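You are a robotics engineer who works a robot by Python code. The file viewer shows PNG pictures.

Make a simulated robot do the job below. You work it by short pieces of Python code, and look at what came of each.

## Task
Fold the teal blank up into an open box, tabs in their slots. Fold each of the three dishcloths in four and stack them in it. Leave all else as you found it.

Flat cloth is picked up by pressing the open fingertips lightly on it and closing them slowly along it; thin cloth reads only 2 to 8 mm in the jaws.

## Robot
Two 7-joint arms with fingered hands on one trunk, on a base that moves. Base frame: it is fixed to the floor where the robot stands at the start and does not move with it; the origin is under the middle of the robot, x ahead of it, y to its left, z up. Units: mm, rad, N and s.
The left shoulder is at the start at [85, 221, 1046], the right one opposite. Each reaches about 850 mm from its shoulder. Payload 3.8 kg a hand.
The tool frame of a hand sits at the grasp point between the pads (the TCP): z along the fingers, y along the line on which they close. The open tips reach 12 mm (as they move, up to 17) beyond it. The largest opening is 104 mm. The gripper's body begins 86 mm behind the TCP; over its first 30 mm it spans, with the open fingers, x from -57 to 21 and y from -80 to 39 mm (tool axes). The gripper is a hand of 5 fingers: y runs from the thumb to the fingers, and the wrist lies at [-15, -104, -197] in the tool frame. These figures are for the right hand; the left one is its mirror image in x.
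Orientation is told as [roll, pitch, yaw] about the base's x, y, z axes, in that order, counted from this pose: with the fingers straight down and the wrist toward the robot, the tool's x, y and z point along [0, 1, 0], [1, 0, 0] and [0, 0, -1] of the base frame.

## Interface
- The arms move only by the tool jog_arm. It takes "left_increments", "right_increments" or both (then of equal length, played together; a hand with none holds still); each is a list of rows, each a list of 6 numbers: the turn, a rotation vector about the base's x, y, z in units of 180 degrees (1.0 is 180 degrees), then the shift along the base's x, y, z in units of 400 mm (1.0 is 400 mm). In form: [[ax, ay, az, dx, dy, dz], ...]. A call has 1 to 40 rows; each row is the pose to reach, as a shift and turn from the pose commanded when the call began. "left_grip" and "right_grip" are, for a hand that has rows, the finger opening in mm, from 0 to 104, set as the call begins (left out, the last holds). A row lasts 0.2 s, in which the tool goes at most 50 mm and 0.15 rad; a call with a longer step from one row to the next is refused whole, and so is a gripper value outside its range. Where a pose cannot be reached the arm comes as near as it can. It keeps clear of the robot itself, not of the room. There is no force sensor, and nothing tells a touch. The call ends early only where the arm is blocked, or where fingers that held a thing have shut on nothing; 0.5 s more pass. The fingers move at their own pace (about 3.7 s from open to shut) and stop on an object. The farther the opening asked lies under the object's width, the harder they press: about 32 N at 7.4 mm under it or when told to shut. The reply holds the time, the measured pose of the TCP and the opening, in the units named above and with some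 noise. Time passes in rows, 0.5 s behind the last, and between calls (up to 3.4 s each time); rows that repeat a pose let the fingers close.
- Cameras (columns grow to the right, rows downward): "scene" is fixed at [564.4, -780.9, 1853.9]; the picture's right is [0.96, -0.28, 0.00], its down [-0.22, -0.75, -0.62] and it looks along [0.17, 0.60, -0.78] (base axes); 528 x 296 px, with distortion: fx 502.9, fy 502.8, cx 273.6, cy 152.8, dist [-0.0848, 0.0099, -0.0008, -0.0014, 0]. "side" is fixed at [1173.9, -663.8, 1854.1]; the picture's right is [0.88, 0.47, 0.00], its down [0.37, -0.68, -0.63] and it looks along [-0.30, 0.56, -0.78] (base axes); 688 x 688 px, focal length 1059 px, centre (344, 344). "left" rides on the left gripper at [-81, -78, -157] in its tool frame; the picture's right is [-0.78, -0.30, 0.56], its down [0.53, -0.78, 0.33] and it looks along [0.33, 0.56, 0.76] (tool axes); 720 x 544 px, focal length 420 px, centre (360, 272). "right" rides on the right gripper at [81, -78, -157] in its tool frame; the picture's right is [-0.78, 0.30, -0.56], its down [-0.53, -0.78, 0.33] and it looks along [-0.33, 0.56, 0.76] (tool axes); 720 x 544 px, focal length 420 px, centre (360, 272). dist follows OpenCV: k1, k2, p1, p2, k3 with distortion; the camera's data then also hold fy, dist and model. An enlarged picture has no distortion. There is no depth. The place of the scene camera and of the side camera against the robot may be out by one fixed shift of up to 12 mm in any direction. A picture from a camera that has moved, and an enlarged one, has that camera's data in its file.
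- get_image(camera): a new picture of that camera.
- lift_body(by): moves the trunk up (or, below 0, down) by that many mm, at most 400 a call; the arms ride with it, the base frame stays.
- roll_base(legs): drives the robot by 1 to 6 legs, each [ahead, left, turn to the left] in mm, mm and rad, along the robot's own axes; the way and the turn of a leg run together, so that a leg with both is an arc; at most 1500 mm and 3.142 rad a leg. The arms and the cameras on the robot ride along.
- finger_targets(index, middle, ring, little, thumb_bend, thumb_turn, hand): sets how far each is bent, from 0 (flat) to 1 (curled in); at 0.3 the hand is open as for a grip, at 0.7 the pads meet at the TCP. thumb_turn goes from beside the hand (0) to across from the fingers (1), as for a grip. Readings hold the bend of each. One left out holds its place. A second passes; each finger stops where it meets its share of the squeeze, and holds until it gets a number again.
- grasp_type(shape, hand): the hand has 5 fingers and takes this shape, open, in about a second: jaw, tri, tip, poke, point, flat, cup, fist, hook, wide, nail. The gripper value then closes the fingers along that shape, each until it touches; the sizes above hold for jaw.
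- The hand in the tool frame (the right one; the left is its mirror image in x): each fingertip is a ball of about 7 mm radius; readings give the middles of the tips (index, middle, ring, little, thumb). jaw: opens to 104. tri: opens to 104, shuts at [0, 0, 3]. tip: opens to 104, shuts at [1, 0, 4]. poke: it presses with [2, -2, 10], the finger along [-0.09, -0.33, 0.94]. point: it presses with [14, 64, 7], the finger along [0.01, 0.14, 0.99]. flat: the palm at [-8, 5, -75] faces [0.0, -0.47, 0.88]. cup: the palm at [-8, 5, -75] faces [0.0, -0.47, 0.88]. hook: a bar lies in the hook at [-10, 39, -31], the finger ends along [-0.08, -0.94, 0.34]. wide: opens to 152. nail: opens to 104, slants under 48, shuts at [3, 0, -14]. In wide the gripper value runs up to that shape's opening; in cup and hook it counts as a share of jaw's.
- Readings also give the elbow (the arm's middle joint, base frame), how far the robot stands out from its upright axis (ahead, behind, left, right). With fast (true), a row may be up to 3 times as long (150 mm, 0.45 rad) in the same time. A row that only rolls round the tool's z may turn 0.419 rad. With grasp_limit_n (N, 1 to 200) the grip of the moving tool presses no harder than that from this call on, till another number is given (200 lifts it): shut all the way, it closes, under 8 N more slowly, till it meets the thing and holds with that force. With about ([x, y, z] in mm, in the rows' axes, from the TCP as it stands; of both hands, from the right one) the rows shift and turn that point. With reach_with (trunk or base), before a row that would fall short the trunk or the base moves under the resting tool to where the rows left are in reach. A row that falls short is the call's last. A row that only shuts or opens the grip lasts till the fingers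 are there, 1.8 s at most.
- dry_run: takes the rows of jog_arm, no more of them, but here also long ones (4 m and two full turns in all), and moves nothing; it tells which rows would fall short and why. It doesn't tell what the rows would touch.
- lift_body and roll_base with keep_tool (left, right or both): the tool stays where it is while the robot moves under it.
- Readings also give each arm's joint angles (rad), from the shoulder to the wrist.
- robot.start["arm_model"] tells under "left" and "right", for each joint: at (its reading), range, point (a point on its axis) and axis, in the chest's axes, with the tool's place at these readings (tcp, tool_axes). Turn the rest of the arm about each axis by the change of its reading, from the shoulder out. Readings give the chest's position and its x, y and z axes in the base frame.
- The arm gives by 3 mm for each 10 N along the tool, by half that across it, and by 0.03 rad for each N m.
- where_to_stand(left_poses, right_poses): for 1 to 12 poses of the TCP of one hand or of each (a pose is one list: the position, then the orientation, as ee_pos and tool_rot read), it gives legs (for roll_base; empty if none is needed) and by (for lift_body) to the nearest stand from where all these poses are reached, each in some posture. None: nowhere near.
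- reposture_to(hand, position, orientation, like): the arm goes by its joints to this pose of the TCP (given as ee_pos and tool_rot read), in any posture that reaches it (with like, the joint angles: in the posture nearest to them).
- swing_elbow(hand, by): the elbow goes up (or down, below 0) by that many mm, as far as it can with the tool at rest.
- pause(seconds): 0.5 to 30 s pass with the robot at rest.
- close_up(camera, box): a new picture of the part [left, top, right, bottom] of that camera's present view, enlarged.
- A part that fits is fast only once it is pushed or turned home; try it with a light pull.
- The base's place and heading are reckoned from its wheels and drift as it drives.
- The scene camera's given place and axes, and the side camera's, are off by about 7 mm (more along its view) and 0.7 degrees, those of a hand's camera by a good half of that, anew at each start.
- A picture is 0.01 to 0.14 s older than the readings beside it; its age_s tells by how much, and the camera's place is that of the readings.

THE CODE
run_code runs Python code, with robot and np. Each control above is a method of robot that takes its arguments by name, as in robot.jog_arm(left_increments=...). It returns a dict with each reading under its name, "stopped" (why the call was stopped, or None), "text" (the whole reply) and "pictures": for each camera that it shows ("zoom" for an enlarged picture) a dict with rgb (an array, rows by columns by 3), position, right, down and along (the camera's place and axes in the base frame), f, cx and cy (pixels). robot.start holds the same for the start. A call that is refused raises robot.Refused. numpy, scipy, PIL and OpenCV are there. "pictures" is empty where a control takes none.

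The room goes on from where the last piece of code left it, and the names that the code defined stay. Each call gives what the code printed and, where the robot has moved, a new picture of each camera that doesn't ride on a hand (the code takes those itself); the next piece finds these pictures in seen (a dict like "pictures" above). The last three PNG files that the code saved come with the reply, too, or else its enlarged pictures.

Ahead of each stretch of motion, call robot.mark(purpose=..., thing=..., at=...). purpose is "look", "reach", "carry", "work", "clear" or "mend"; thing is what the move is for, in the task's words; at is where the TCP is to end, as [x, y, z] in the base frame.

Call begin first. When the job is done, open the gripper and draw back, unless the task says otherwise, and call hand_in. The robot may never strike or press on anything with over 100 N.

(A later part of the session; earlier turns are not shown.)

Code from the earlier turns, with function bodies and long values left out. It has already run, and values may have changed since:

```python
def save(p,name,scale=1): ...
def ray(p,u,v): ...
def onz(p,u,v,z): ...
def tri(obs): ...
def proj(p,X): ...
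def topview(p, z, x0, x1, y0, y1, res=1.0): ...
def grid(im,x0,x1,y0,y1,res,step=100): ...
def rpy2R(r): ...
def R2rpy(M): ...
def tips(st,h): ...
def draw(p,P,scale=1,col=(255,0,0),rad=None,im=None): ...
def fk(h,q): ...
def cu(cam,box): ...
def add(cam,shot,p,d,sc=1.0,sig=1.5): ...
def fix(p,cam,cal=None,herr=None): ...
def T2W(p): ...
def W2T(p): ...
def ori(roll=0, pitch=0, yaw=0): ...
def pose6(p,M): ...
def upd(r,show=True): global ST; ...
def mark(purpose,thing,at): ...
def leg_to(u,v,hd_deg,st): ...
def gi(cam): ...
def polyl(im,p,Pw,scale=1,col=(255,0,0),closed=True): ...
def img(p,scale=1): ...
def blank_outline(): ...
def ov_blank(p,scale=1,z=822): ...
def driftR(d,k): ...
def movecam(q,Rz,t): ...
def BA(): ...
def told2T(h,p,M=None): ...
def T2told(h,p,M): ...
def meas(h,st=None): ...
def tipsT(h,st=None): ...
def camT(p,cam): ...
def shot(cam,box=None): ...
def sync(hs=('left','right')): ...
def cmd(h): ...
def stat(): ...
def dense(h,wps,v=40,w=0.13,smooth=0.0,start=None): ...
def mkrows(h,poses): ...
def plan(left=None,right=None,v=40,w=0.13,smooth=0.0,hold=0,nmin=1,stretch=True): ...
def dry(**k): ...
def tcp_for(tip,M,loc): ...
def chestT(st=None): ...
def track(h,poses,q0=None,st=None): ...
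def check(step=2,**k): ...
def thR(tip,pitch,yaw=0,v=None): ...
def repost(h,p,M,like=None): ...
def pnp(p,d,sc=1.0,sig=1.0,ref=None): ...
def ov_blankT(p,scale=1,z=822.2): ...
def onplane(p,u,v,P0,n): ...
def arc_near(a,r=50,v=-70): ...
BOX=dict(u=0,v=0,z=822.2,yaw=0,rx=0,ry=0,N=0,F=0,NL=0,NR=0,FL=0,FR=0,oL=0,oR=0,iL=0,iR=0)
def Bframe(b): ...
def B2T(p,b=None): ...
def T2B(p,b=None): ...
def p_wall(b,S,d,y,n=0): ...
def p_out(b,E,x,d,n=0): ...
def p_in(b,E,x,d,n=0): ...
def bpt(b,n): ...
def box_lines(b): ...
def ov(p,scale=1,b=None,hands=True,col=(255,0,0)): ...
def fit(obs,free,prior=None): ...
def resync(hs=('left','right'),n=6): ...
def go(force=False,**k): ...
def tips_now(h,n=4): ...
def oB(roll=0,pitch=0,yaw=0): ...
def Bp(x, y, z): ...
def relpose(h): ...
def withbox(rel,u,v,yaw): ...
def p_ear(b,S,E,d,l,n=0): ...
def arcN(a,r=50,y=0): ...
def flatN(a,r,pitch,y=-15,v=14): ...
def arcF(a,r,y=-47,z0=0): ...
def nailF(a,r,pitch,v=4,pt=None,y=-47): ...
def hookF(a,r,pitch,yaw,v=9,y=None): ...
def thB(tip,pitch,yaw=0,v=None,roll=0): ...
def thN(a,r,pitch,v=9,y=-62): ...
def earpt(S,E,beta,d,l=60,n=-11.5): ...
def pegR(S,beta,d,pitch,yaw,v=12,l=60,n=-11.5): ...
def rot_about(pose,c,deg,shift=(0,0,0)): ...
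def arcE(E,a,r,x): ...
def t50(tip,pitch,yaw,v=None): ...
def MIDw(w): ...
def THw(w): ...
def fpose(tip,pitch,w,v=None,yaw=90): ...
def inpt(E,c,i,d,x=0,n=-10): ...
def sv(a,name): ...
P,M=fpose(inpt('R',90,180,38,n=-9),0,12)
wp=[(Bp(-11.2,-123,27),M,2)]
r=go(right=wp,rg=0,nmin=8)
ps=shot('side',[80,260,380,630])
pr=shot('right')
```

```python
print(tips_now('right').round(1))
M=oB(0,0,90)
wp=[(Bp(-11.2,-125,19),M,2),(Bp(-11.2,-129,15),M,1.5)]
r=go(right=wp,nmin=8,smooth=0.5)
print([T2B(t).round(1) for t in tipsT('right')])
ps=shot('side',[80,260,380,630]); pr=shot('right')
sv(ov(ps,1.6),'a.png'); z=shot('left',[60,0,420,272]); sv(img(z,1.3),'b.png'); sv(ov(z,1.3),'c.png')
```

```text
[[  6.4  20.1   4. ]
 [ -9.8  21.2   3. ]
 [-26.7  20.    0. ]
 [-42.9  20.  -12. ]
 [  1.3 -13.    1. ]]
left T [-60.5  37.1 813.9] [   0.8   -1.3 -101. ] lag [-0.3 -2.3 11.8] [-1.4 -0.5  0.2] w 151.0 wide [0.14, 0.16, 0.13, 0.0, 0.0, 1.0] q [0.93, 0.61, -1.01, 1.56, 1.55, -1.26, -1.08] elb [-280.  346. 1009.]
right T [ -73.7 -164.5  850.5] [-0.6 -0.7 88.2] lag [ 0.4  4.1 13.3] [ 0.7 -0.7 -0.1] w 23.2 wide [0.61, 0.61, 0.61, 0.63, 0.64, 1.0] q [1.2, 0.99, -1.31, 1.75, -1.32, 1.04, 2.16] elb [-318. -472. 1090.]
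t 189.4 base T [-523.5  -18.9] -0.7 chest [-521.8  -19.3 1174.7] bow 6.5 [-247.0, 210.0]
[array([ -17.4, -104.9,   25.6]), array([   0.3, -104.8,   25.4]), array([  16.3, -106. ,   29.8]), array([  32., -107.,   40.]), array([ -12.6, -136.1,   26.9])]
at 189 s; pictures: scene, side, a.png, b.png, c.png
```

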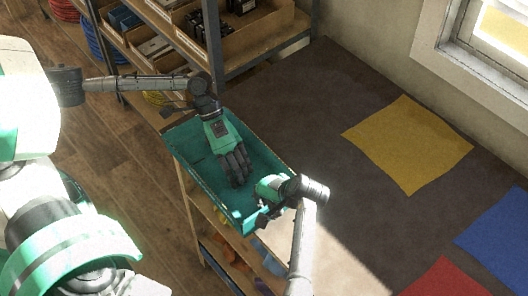

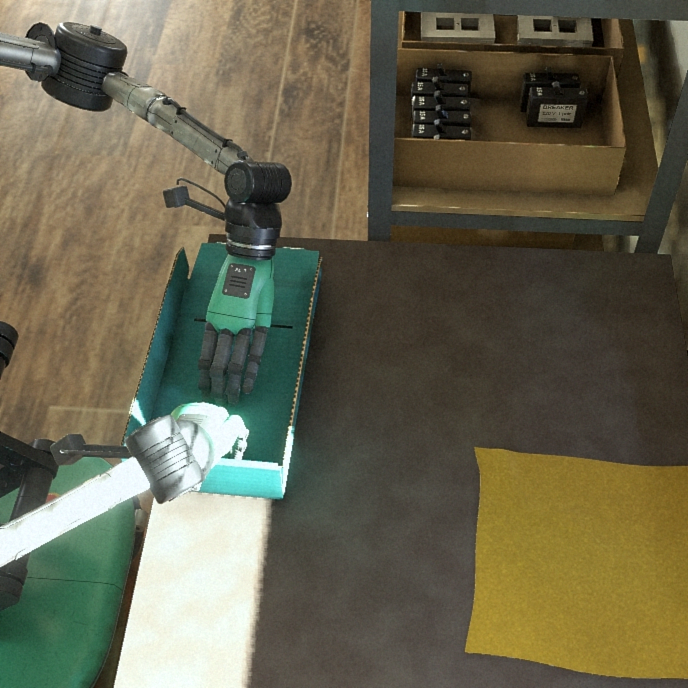

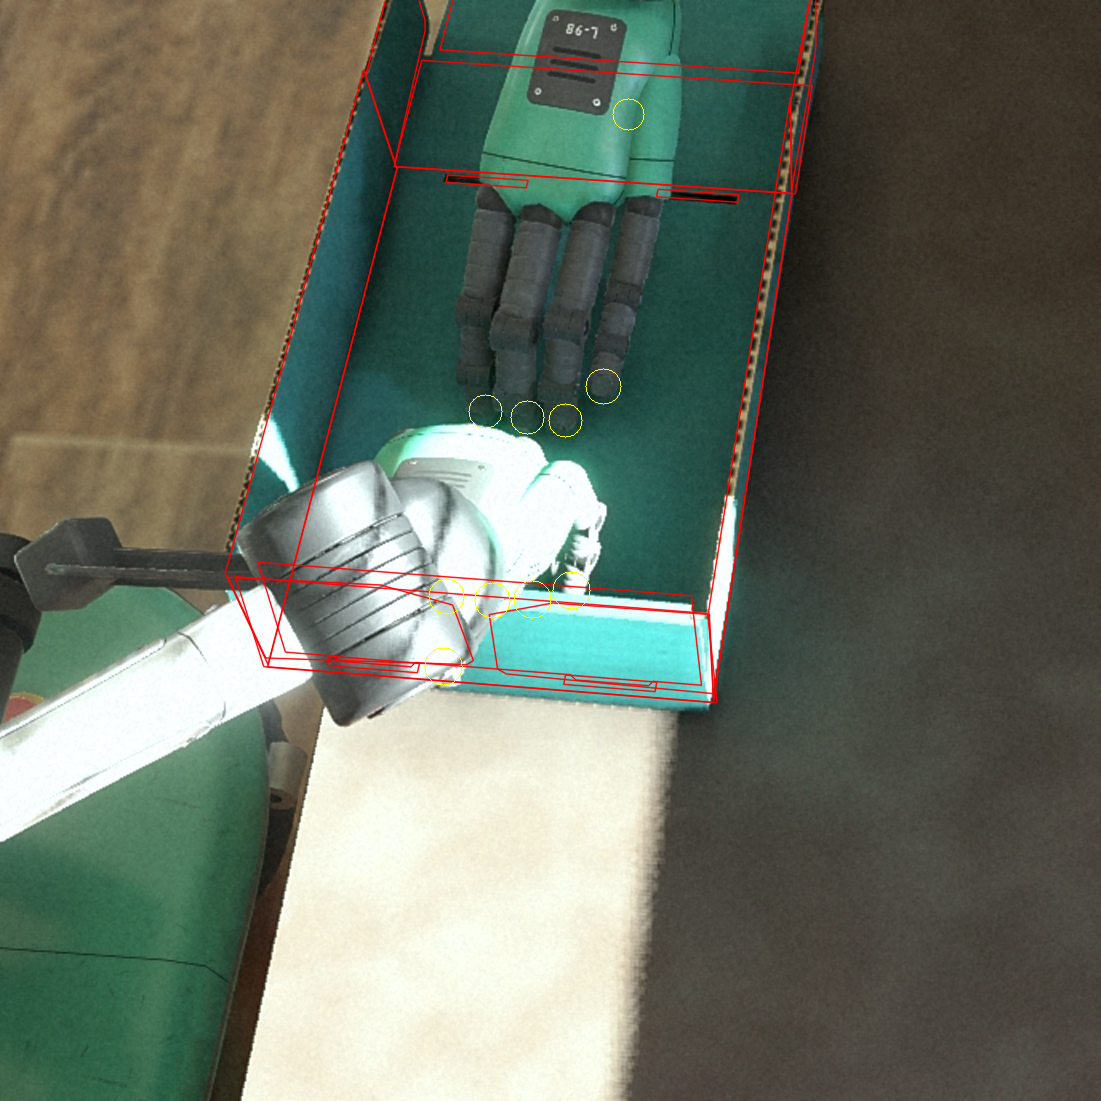

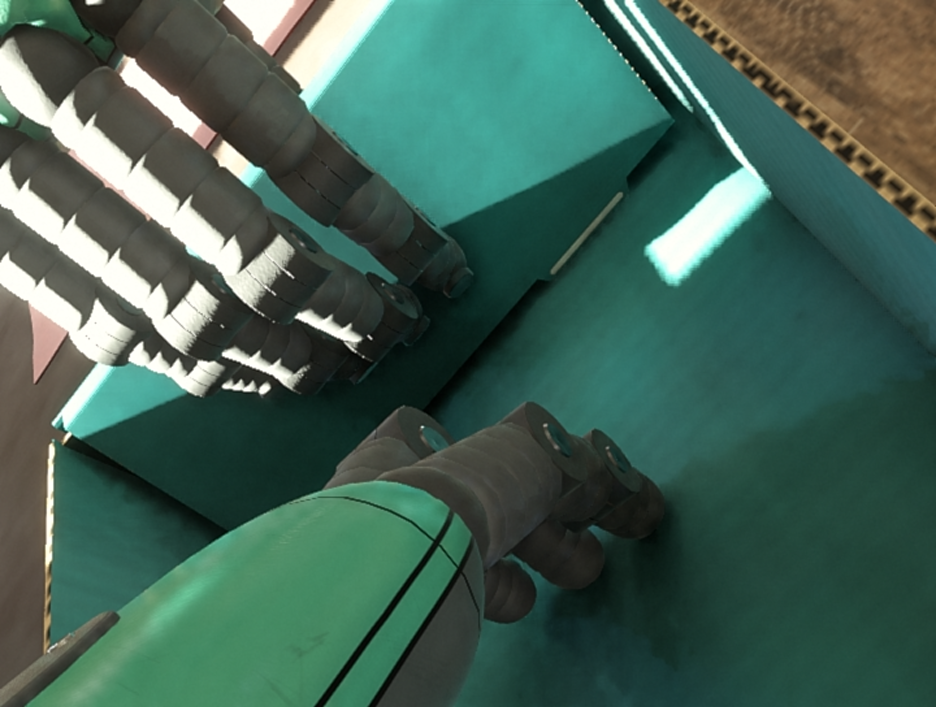

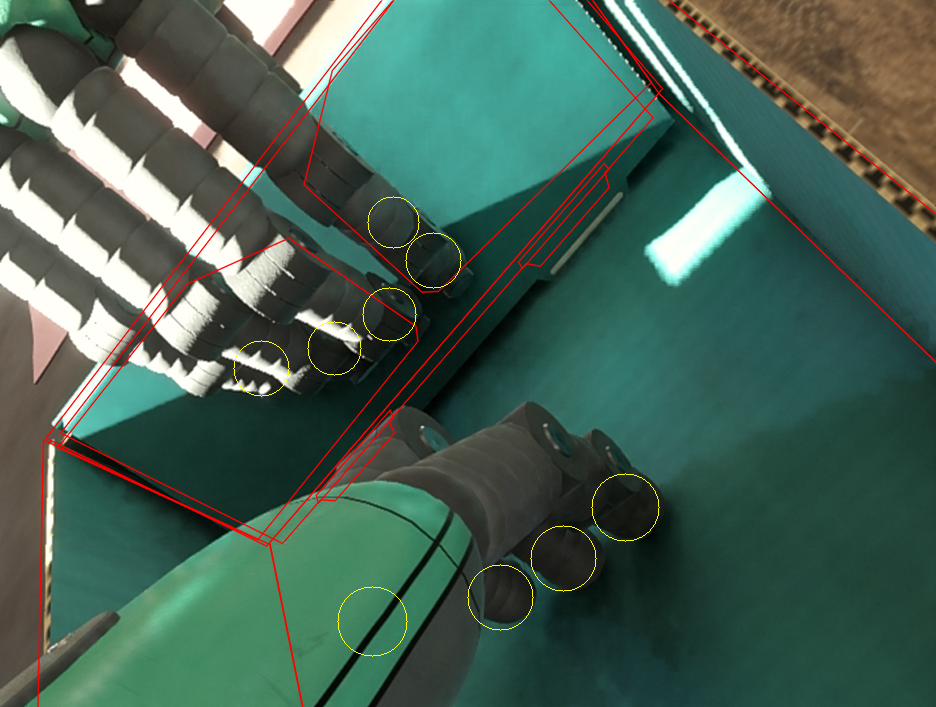

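```python
print(T2B(meas('right')[0]))
wp=[(Bp(-11.2,-128,28),oB(0,-1,90),5),(Bp(-11.2,-129,32),oB(0,-6,90),1.2)]
r=go(right=wp,smooth=0.5,hold=2)
print([T2B(t).round(1) for t in tipsT('right')])
ps=shot('side',[80,260,380,630]); pr=shot('right')
sv(ov(ps,1.6),'a.png'); z=shot('left',[60,0,420,272]); sv(img(z,1.3),'b.png'); sv(ov(z,1.3),'c.png')
```

```text
[ -11.  -124.9   28.3]
left T [-59.7  36.3 813.7] [   0.6   -1.7 -101. ] lag [ 0.6 -3.  11.6] [-1.8 -0.3  0.2] w 151.0 wide [0.14, 0.16, 0.13, 0.0, 0.0, 1.0] q [0.93, 0.62, -1.0, 1.56, 1.56, -1.26, -1.08] elb [-280.  347. 1008.]
right T [ -75.1 -170.5  851. ] [ 0.3 -5.6 88.2] lag [-1.  -1.9 -3.2] [-0.4  0.3 -0. ] w 13.5 wide [0.66, 0.66, 0.65, 0.66, 0.67, 1.0] q [1.15, 1.02, -1.27, 1.74, -1.22, 1.02, 2.05] elb [-328. -478. 1087.]
t 191.7 base T [-523.5  -19. ] -0.7 chest [-519.2  -20.6 1174.9] bow 6.6 [-247.0, 210.0]
[array([ -16.5, -117.1,   27.1]), array([  -1.5, -116.8,   27.4]), array([  13.9, -116.9,   30.6]), array([  30.6, -116.3,   42.6]), array([ -12. , -136.3,   28.1])]
at 192 s; pictures: scene, side, a.png, b.png, c.png
```

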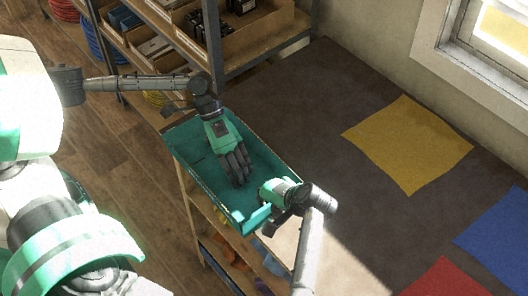

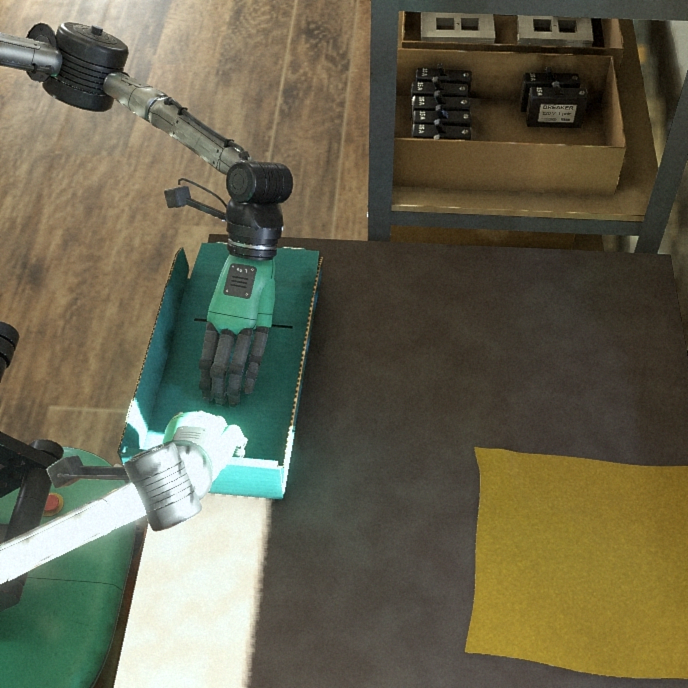

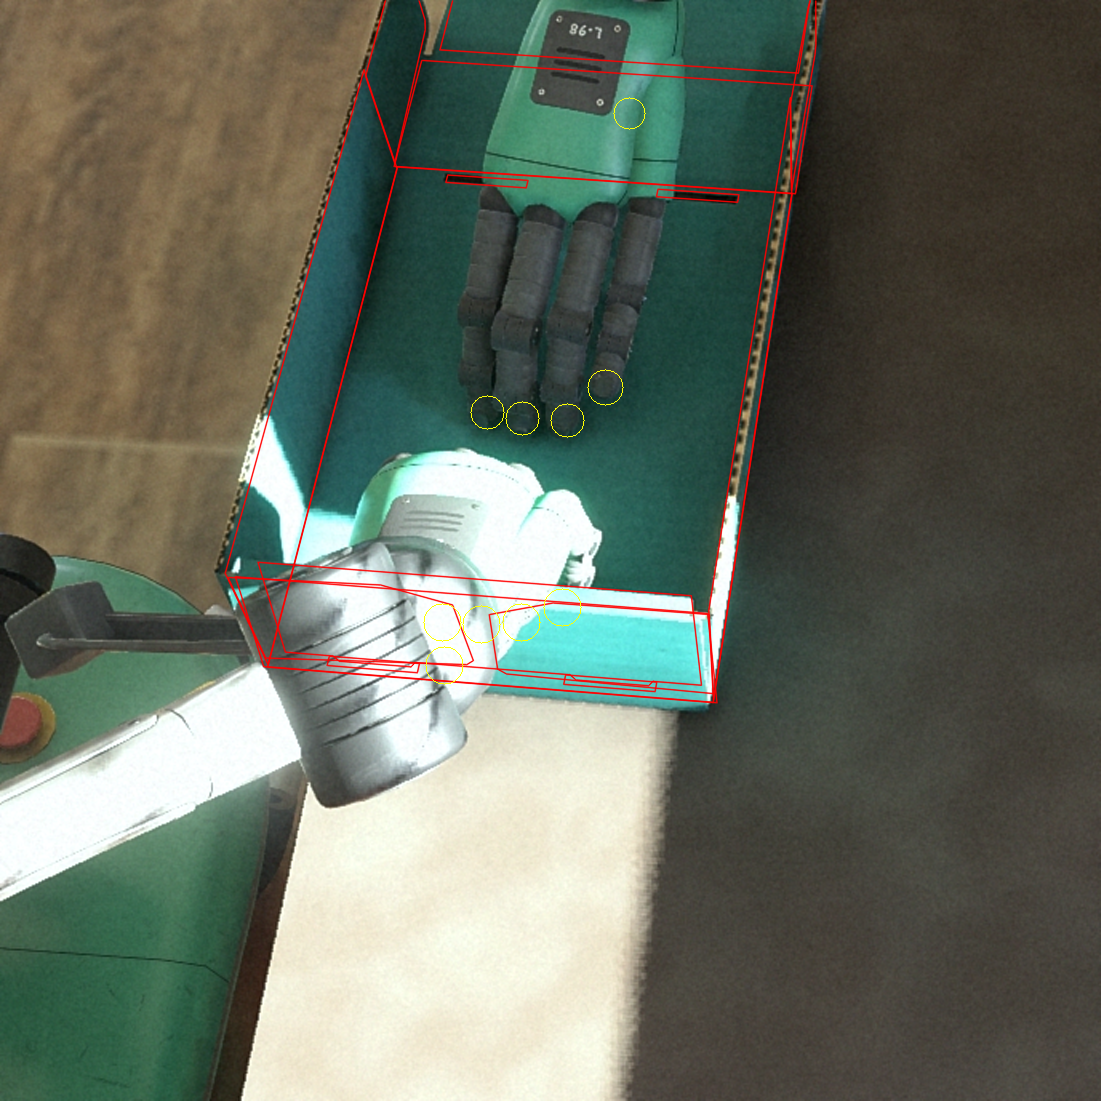

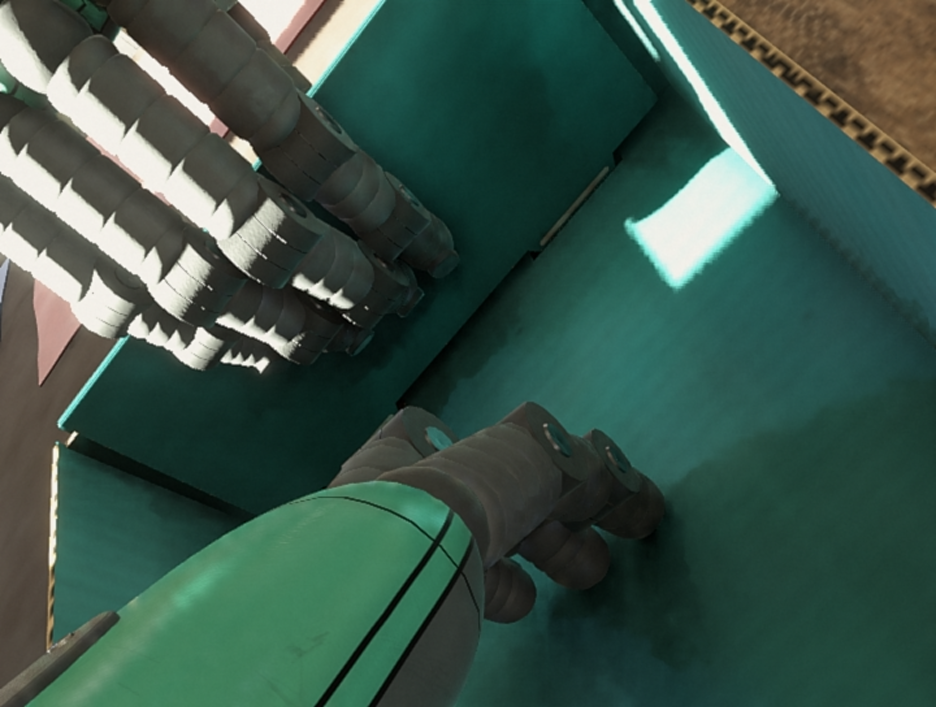

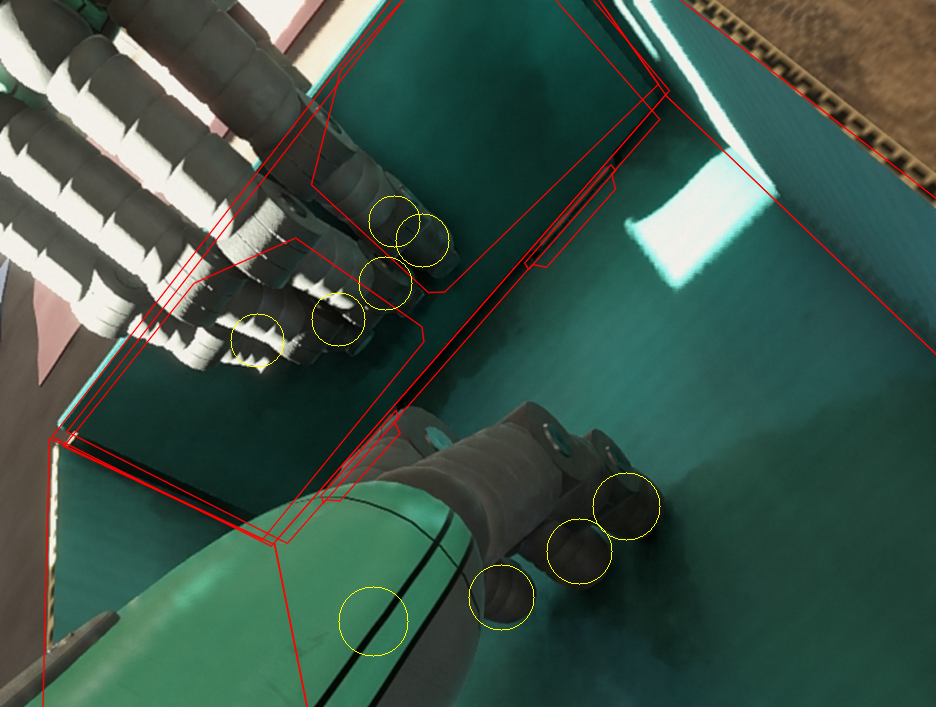

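```python
z=shot('left',[230,20,350,120]); sv(img(z,1.2),'a.png')
wp=[(Bp(-11.2,-127,26),oB(0,-1,90),1.5),(Bp(-11.2,-126,20),oB(0,3,90),1.5)]
mark('work','teal blank: right tabs',wp[-1][0])
r=go(right=wp,smooth=0.5,hold=1)
print([T2B(t).round(1) for t in tipsT('right')])
z=shot('left',[230,20,350,120]); sv(img(z,1.2),'b.png'); sv(img(shot('left',[60,0,420,272]),1.3),'c.png')
```

```text
left T [-60.7  37.  813.6] [   0.7   -1.5 -101. ] lag [-0.4 -2.3 11.5] [-1.6 -0.4  0.2] w 151.0 wide [0.14, 0.16, 0.13, 0.0, 0.0, 1.0] q [0.93, 0.62, -1.01, 1.56, 1.55, -1.26, -1.08] elb [-280.  347. 1008.]
right T [ -74.2 -168.8  849.9] [-0.3  3.1 88.3] lag [-0.2 -3.2  7.7] [-0.1 -0.3  0.1] w 13.2 wide [0.68, 0.67, 0.67, 0.68, 0.67, 1.0] q [1.23, 0.97, -1.33, 1.76, -1.39, 1.08, 2.22] elb [-312. -469. 1093.]
t 194.1 base T [-523.5  -19. ] -0.7 chest [-521.4  -20.8 1174.8] bow 6.5 [-247.0, 210.0]
[array([ -15.8, -117.8,   25.4]), array([  -0.2, -115.9,   24.9]), array([  16. , -116.2,   28.2]), array([  30.9, -115.7,   39. ]), array([ -11.6, -134.9,   26.9])]
at 194 s; pictures: scene, side, a.png, b.png, c.png
```

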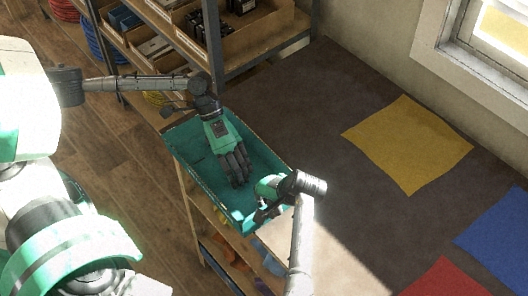

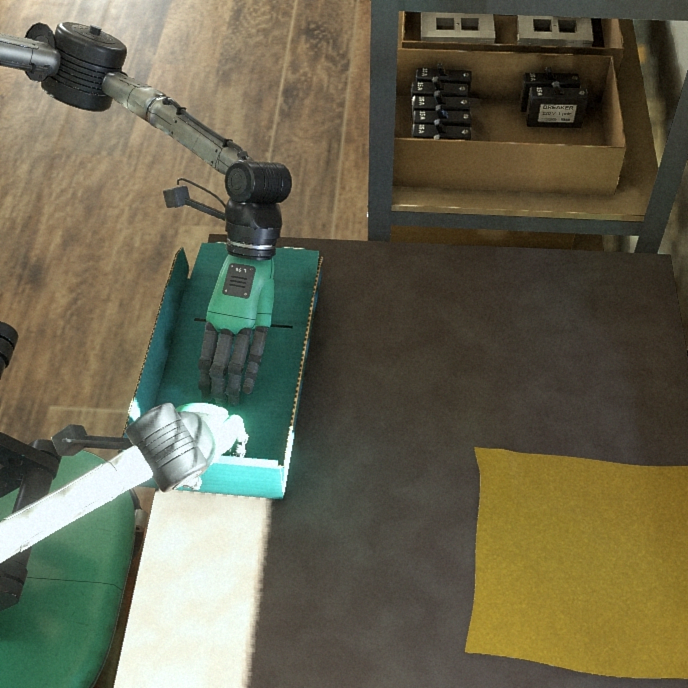

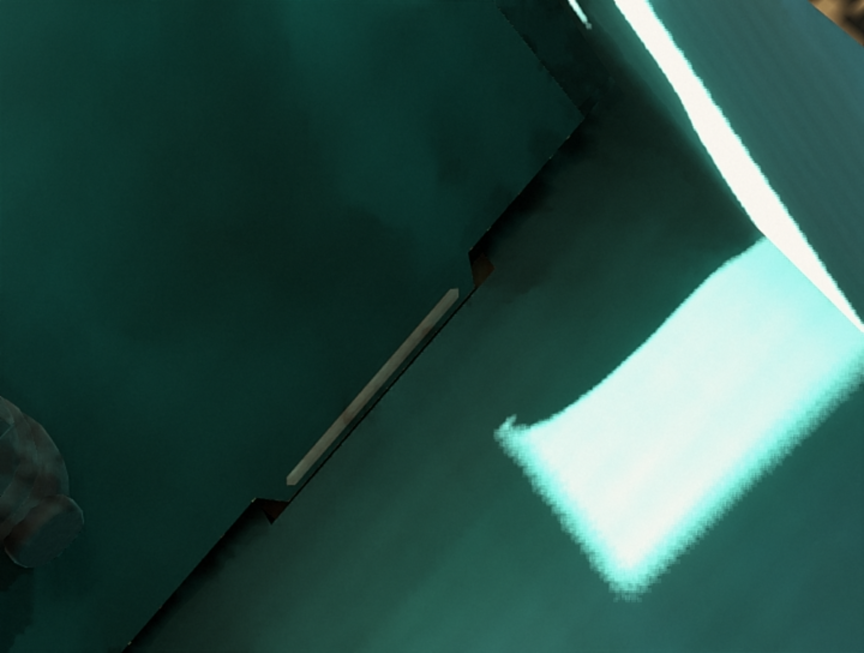

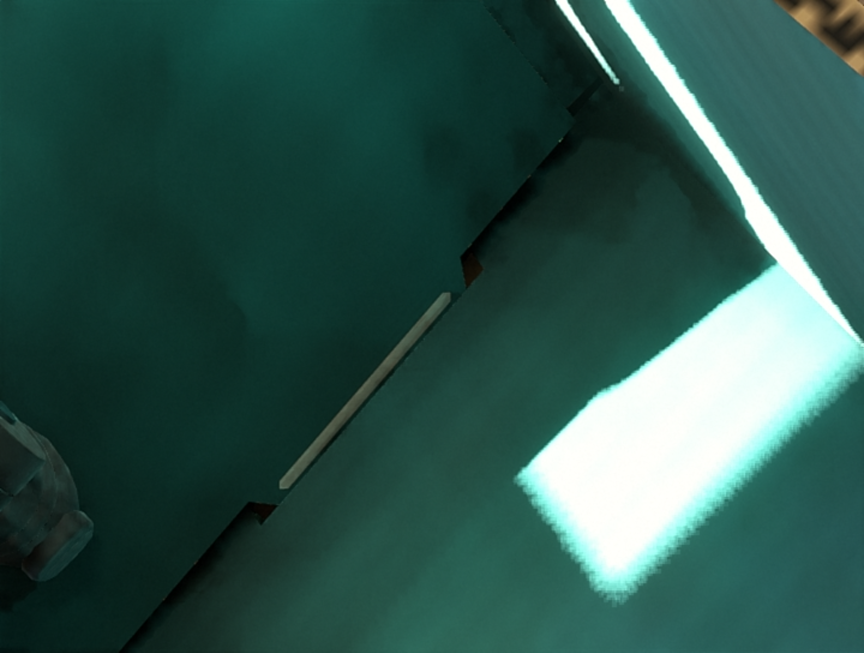

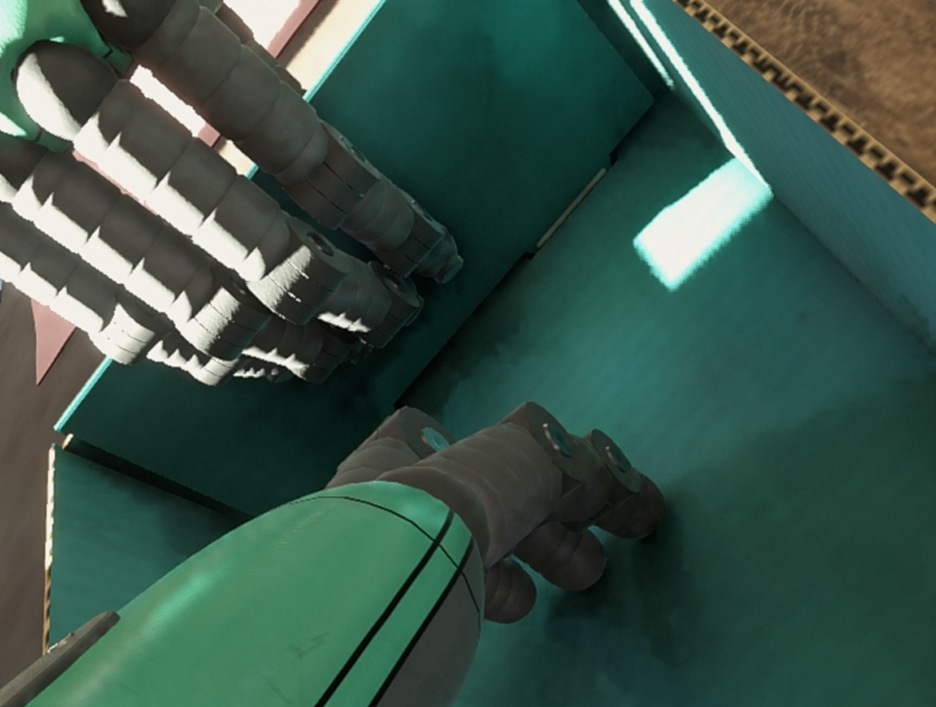

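```python
wp=[(Bp(-11.2,-126,23),oB(0,1,90),1)]
r=go(right=wp,rg=26,nmin=4)
print([T2B(t).round(1) for t in tipsT('right')])
z=shot('left',[230,20,350,120]); sv(img(z,1.2),'b.png'); sv(img(shot('left',[60,0,420,272]),1.3),'c.png')
```

```text
left T [-59.8  37.3 814.1] [   0.6   -1.6 -101. ] lag [ 0.5 -2.1 12. ] [-1.7 -0.3  0.2] w 150.8 wide [0.14, 0.16, 0.13, 0.0, 0.0, 1.0] q [0.93, 0.62, -1.01, 1.56, 1.56, -1.26, -1.08] elb [-280.  347. 1009.]
right T [ -74.  -165.4  845.7] [ 0.   1.3 88.3] lag [-0.1  0.2  0.5] [-0.3  0.   0.1] w 27.5 wide [0.61, 0.61, 0.61, 0.6, 0.59, 1.0] q [1.2, 0.98, -1.32, 1.75, -1.36, 1.06, 2.19] elb [-314. -469. 1090.]
t 195.4 base T [-523.5  -18.9] -0.7 chest [-519.7  -20.2 1174.9] bow 6.6 [-247.0, 210.0]
[array([ -16.4, -106.4,   19.1]), array([   0.2, -105. ,   19.7]), array([  15.7, -106.2,   23.3]), array([  30.4, -102.6,   35.4]), array([ -11.5, -148.2,   21.6])]
at 195 s; pictures: scene, side, b.png, c.png
```

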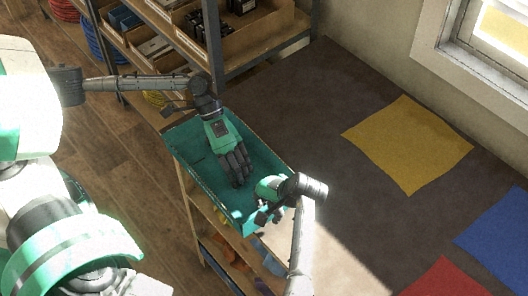

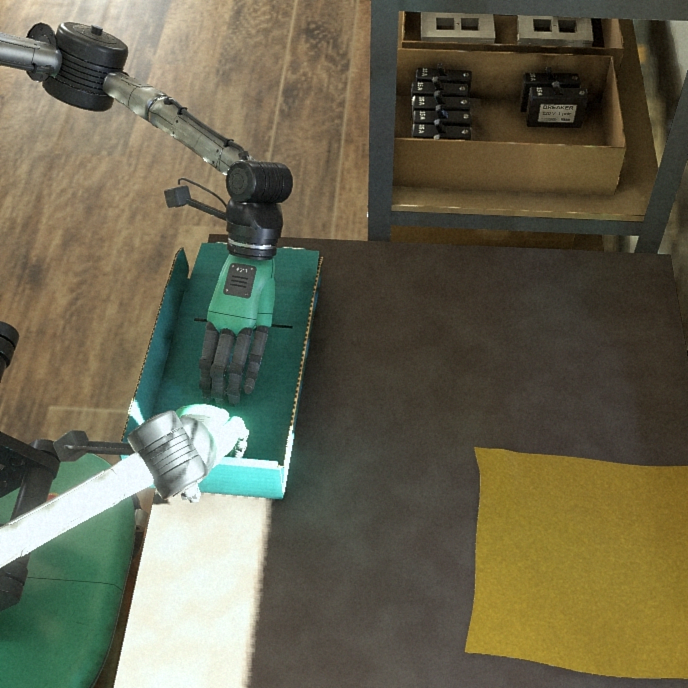

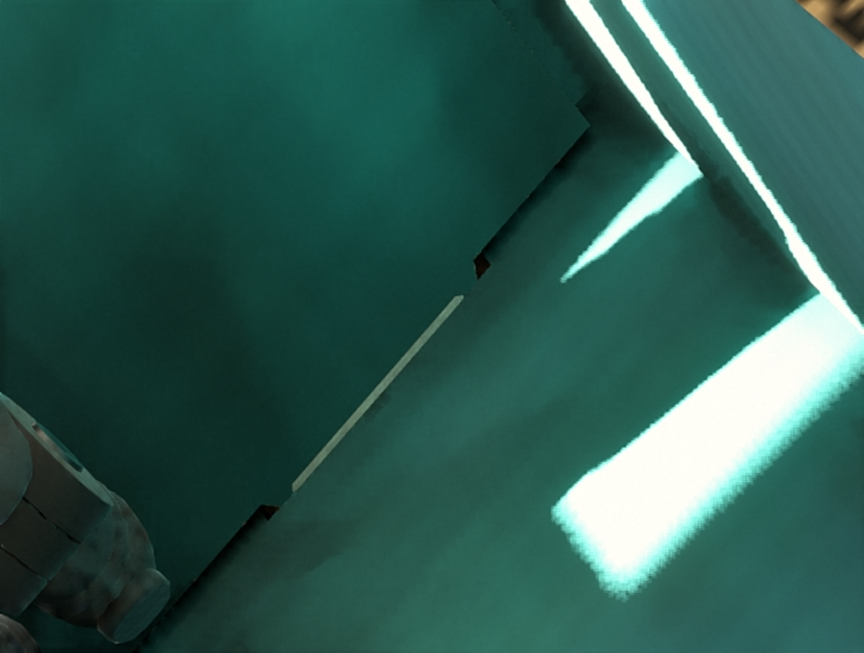

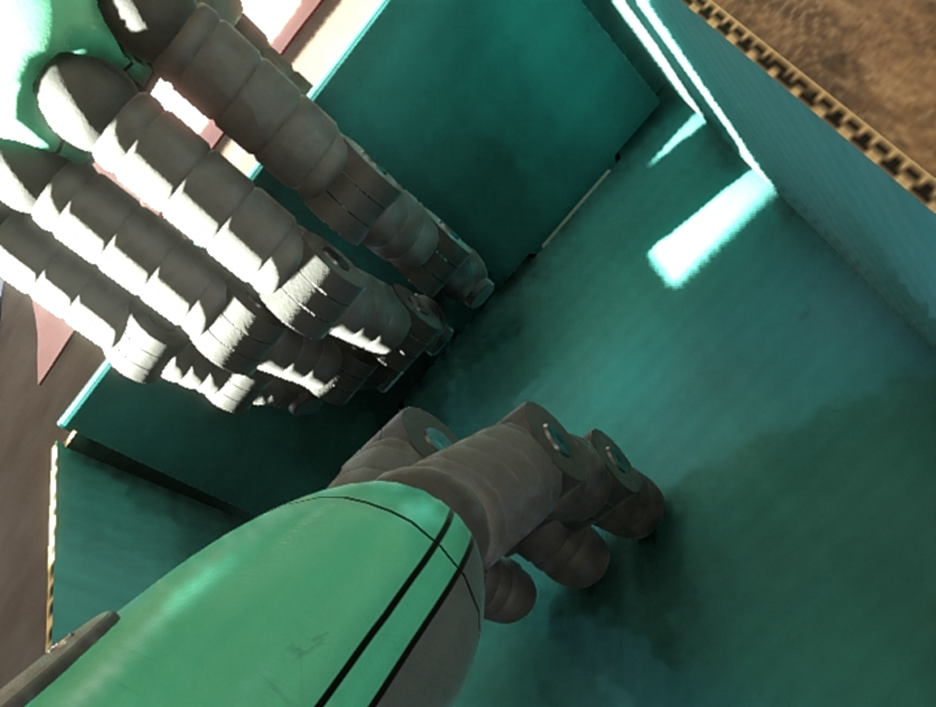

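```python
def fp(x,y,z,pitch,w,v=None): return fpose(Bp(x,y,z),pitch,w,v)
wp=[fp(2,-103,45,0,27,20),fp(6,-104,76,-4,27,20),fp(8,-112,84,-6,27,12),fp(8,-120,82,-6,27,8),fp(8,-120,75,-6,27,4),fp(8,-121,60,-6,27,4)]
mark('work','teal blank: right tabs',wp[-1][0])
r=go(right=wp,smooth=0.4)
print([T2B(t).round(1) for t in tipsT('right')])
z=shot('left',[230,20,350,120]); sv(img(z,1.2),'b.png'); sv(img(shot('left',[60,0,420,272]),1.3),'c.png'); sv(img(shot('right'),1.3),'a.png')
```

```text
left T [-60.6  37.2 813.7] [   0.7   -1.5 -101.1] lag [-0.3 -2.2 11.6] [-1.6 -0.4  0.1] w 151.0 wide [0.14, 0.16, 0.13, 0.0, 0.0, 1.0] q [0.93, 0.62, -1.01, 1.56, 1.55, -1.26, -1.08] elb [-281.  346. 1009.]
right T [ -66.8 -179.6  891.5] [-0.4 -6.5 88.5] lag [-0.4  2.1  7.4] [ 0.5 -0.4  0.2] w 28.2 wide [0.6, 0.61, 0.6, 0.6, 0.59, 1.0] q [1.19, 1.04, -1.22, 1.74, -1.17, 1.09, 2.06] elb [-329. -482. 1098.]
t 198.2 base T [-523.5  -18.9] -0.7 chest [-521.   -19.4 1174.9] bow 6.5 [-247.0, 210.0]
[array([  -9.7, -118.3,   67.7]), array([   7.6, -120.4,   69.6]), array([  24.8, -118.8,   72. ]), array([  39.8, -117.9,   83.7]), array([  -3.3, -160.6,   63.9])]
at 198 s; pictures: scene, side, b.png, c.png, a.png
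```

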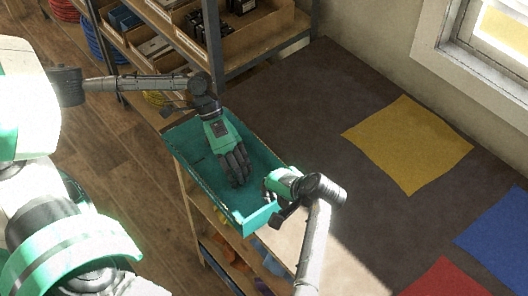

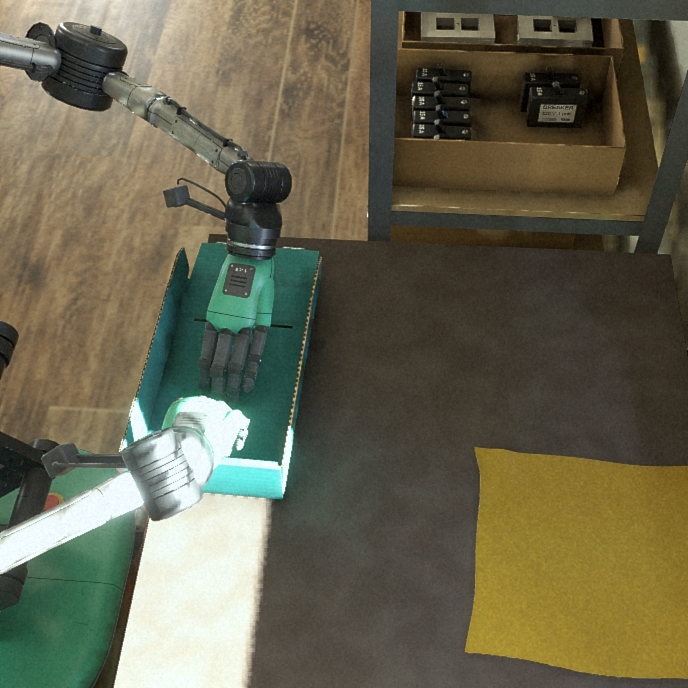

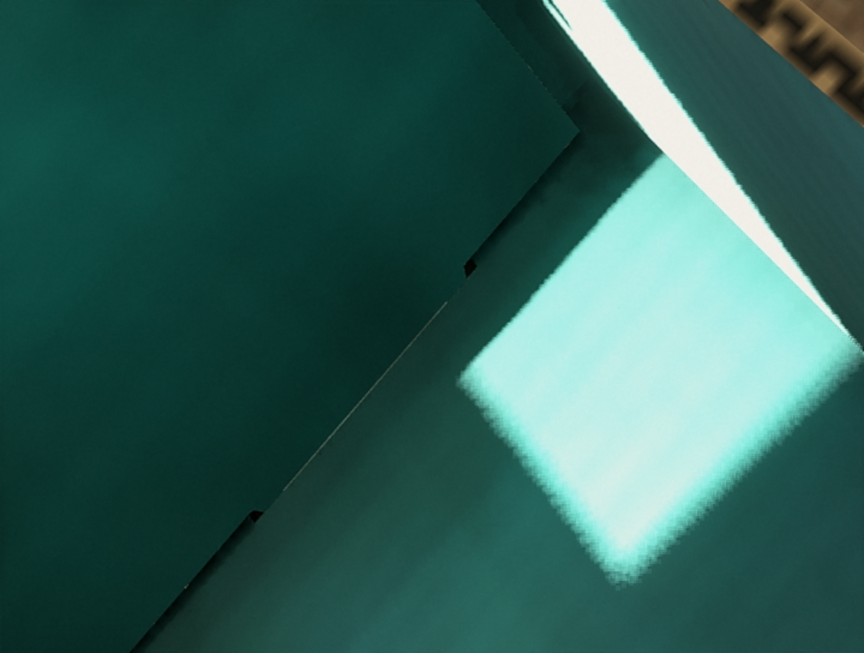

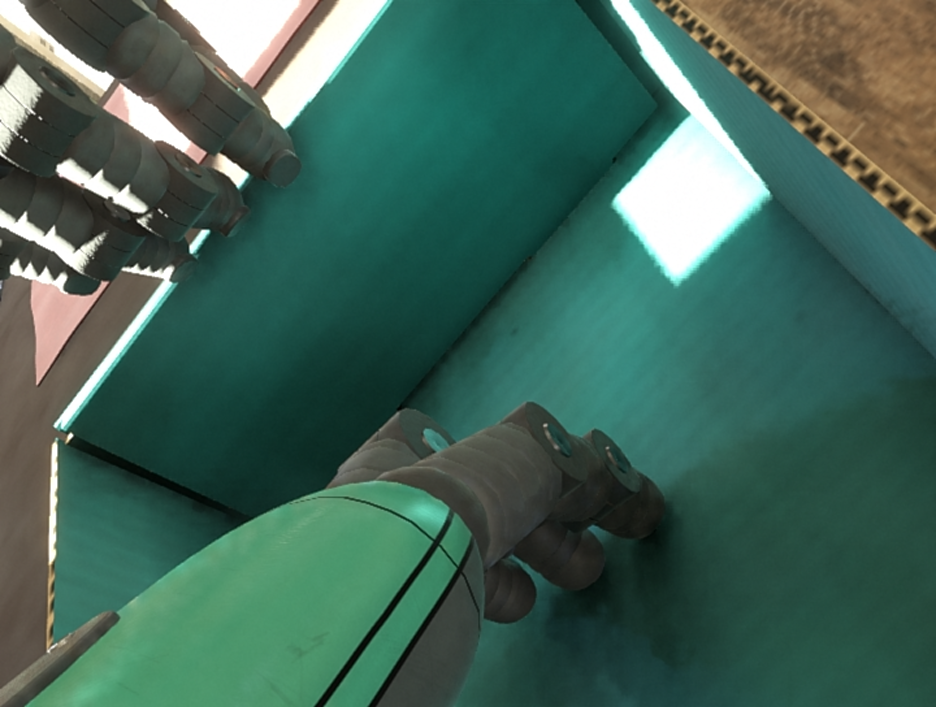

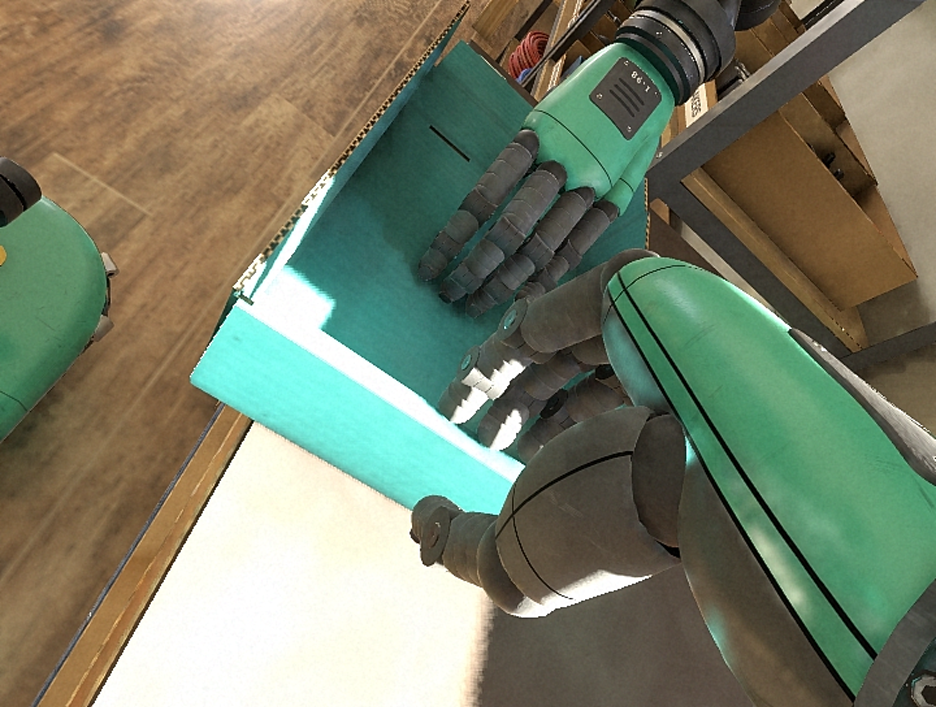

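```python
wp=[fp(8,-125,53,-6,27,3)]
r=go(right=wp)
print([T2B(t).round(1) for t in tipsT('right')])
z=shot('left',[230,20,350,120]); sv(img(z,1.2),'b.png'); sv(img(shot('left',[60,0,420,272]),1.3),'c.png'); sv(ov(shot('side',[80,260,380,630]),1.6),'a.png')
```

```text
left T [-60.7  37.2 813.8] [   0.8   -1.4 -101. ] lag [-0.4 -2.1 11.7] [-1.5 -0.5  0.2] w 151.0 wide [0.14, 0.16, 0.13, 0.0, 0.0, 1.0] q [0.93, 0.61, -1.01, 1.56, 1.55, -1.26, -1.08] elb [-279.  346. 1008.]
right T [ -66.8 -180.6  890.5] [-0.8 -7.  88.7] lag [-0.3  5.  13.4] [ 1.  -0.8  0.4] w 27.8 wide [0.59, 0.6, 0.6, 0.6, 0.59, 1.0] q [1.18, 1.05, -1.21, 1.73, -1.16, 1.09, 2.04] elb [-330. -482. 1097.]
t 199.5 base T [-523.5  -19. ] -0.7 chest [-522.   -18.8 1174.8] bow 6.5 [-247.0, 210.0]
[array([  -9.7, -119.4,   66.8]), array([   6.7, -121. ,   68.4]), array([  24.7, -119.8,   71.4]), array([  39.6, -119. ,   83.1]), array([  -3.2, -161.7,   62.7])]
at 200 s; pictures: scene, side, b.png, c.png, a.png
```

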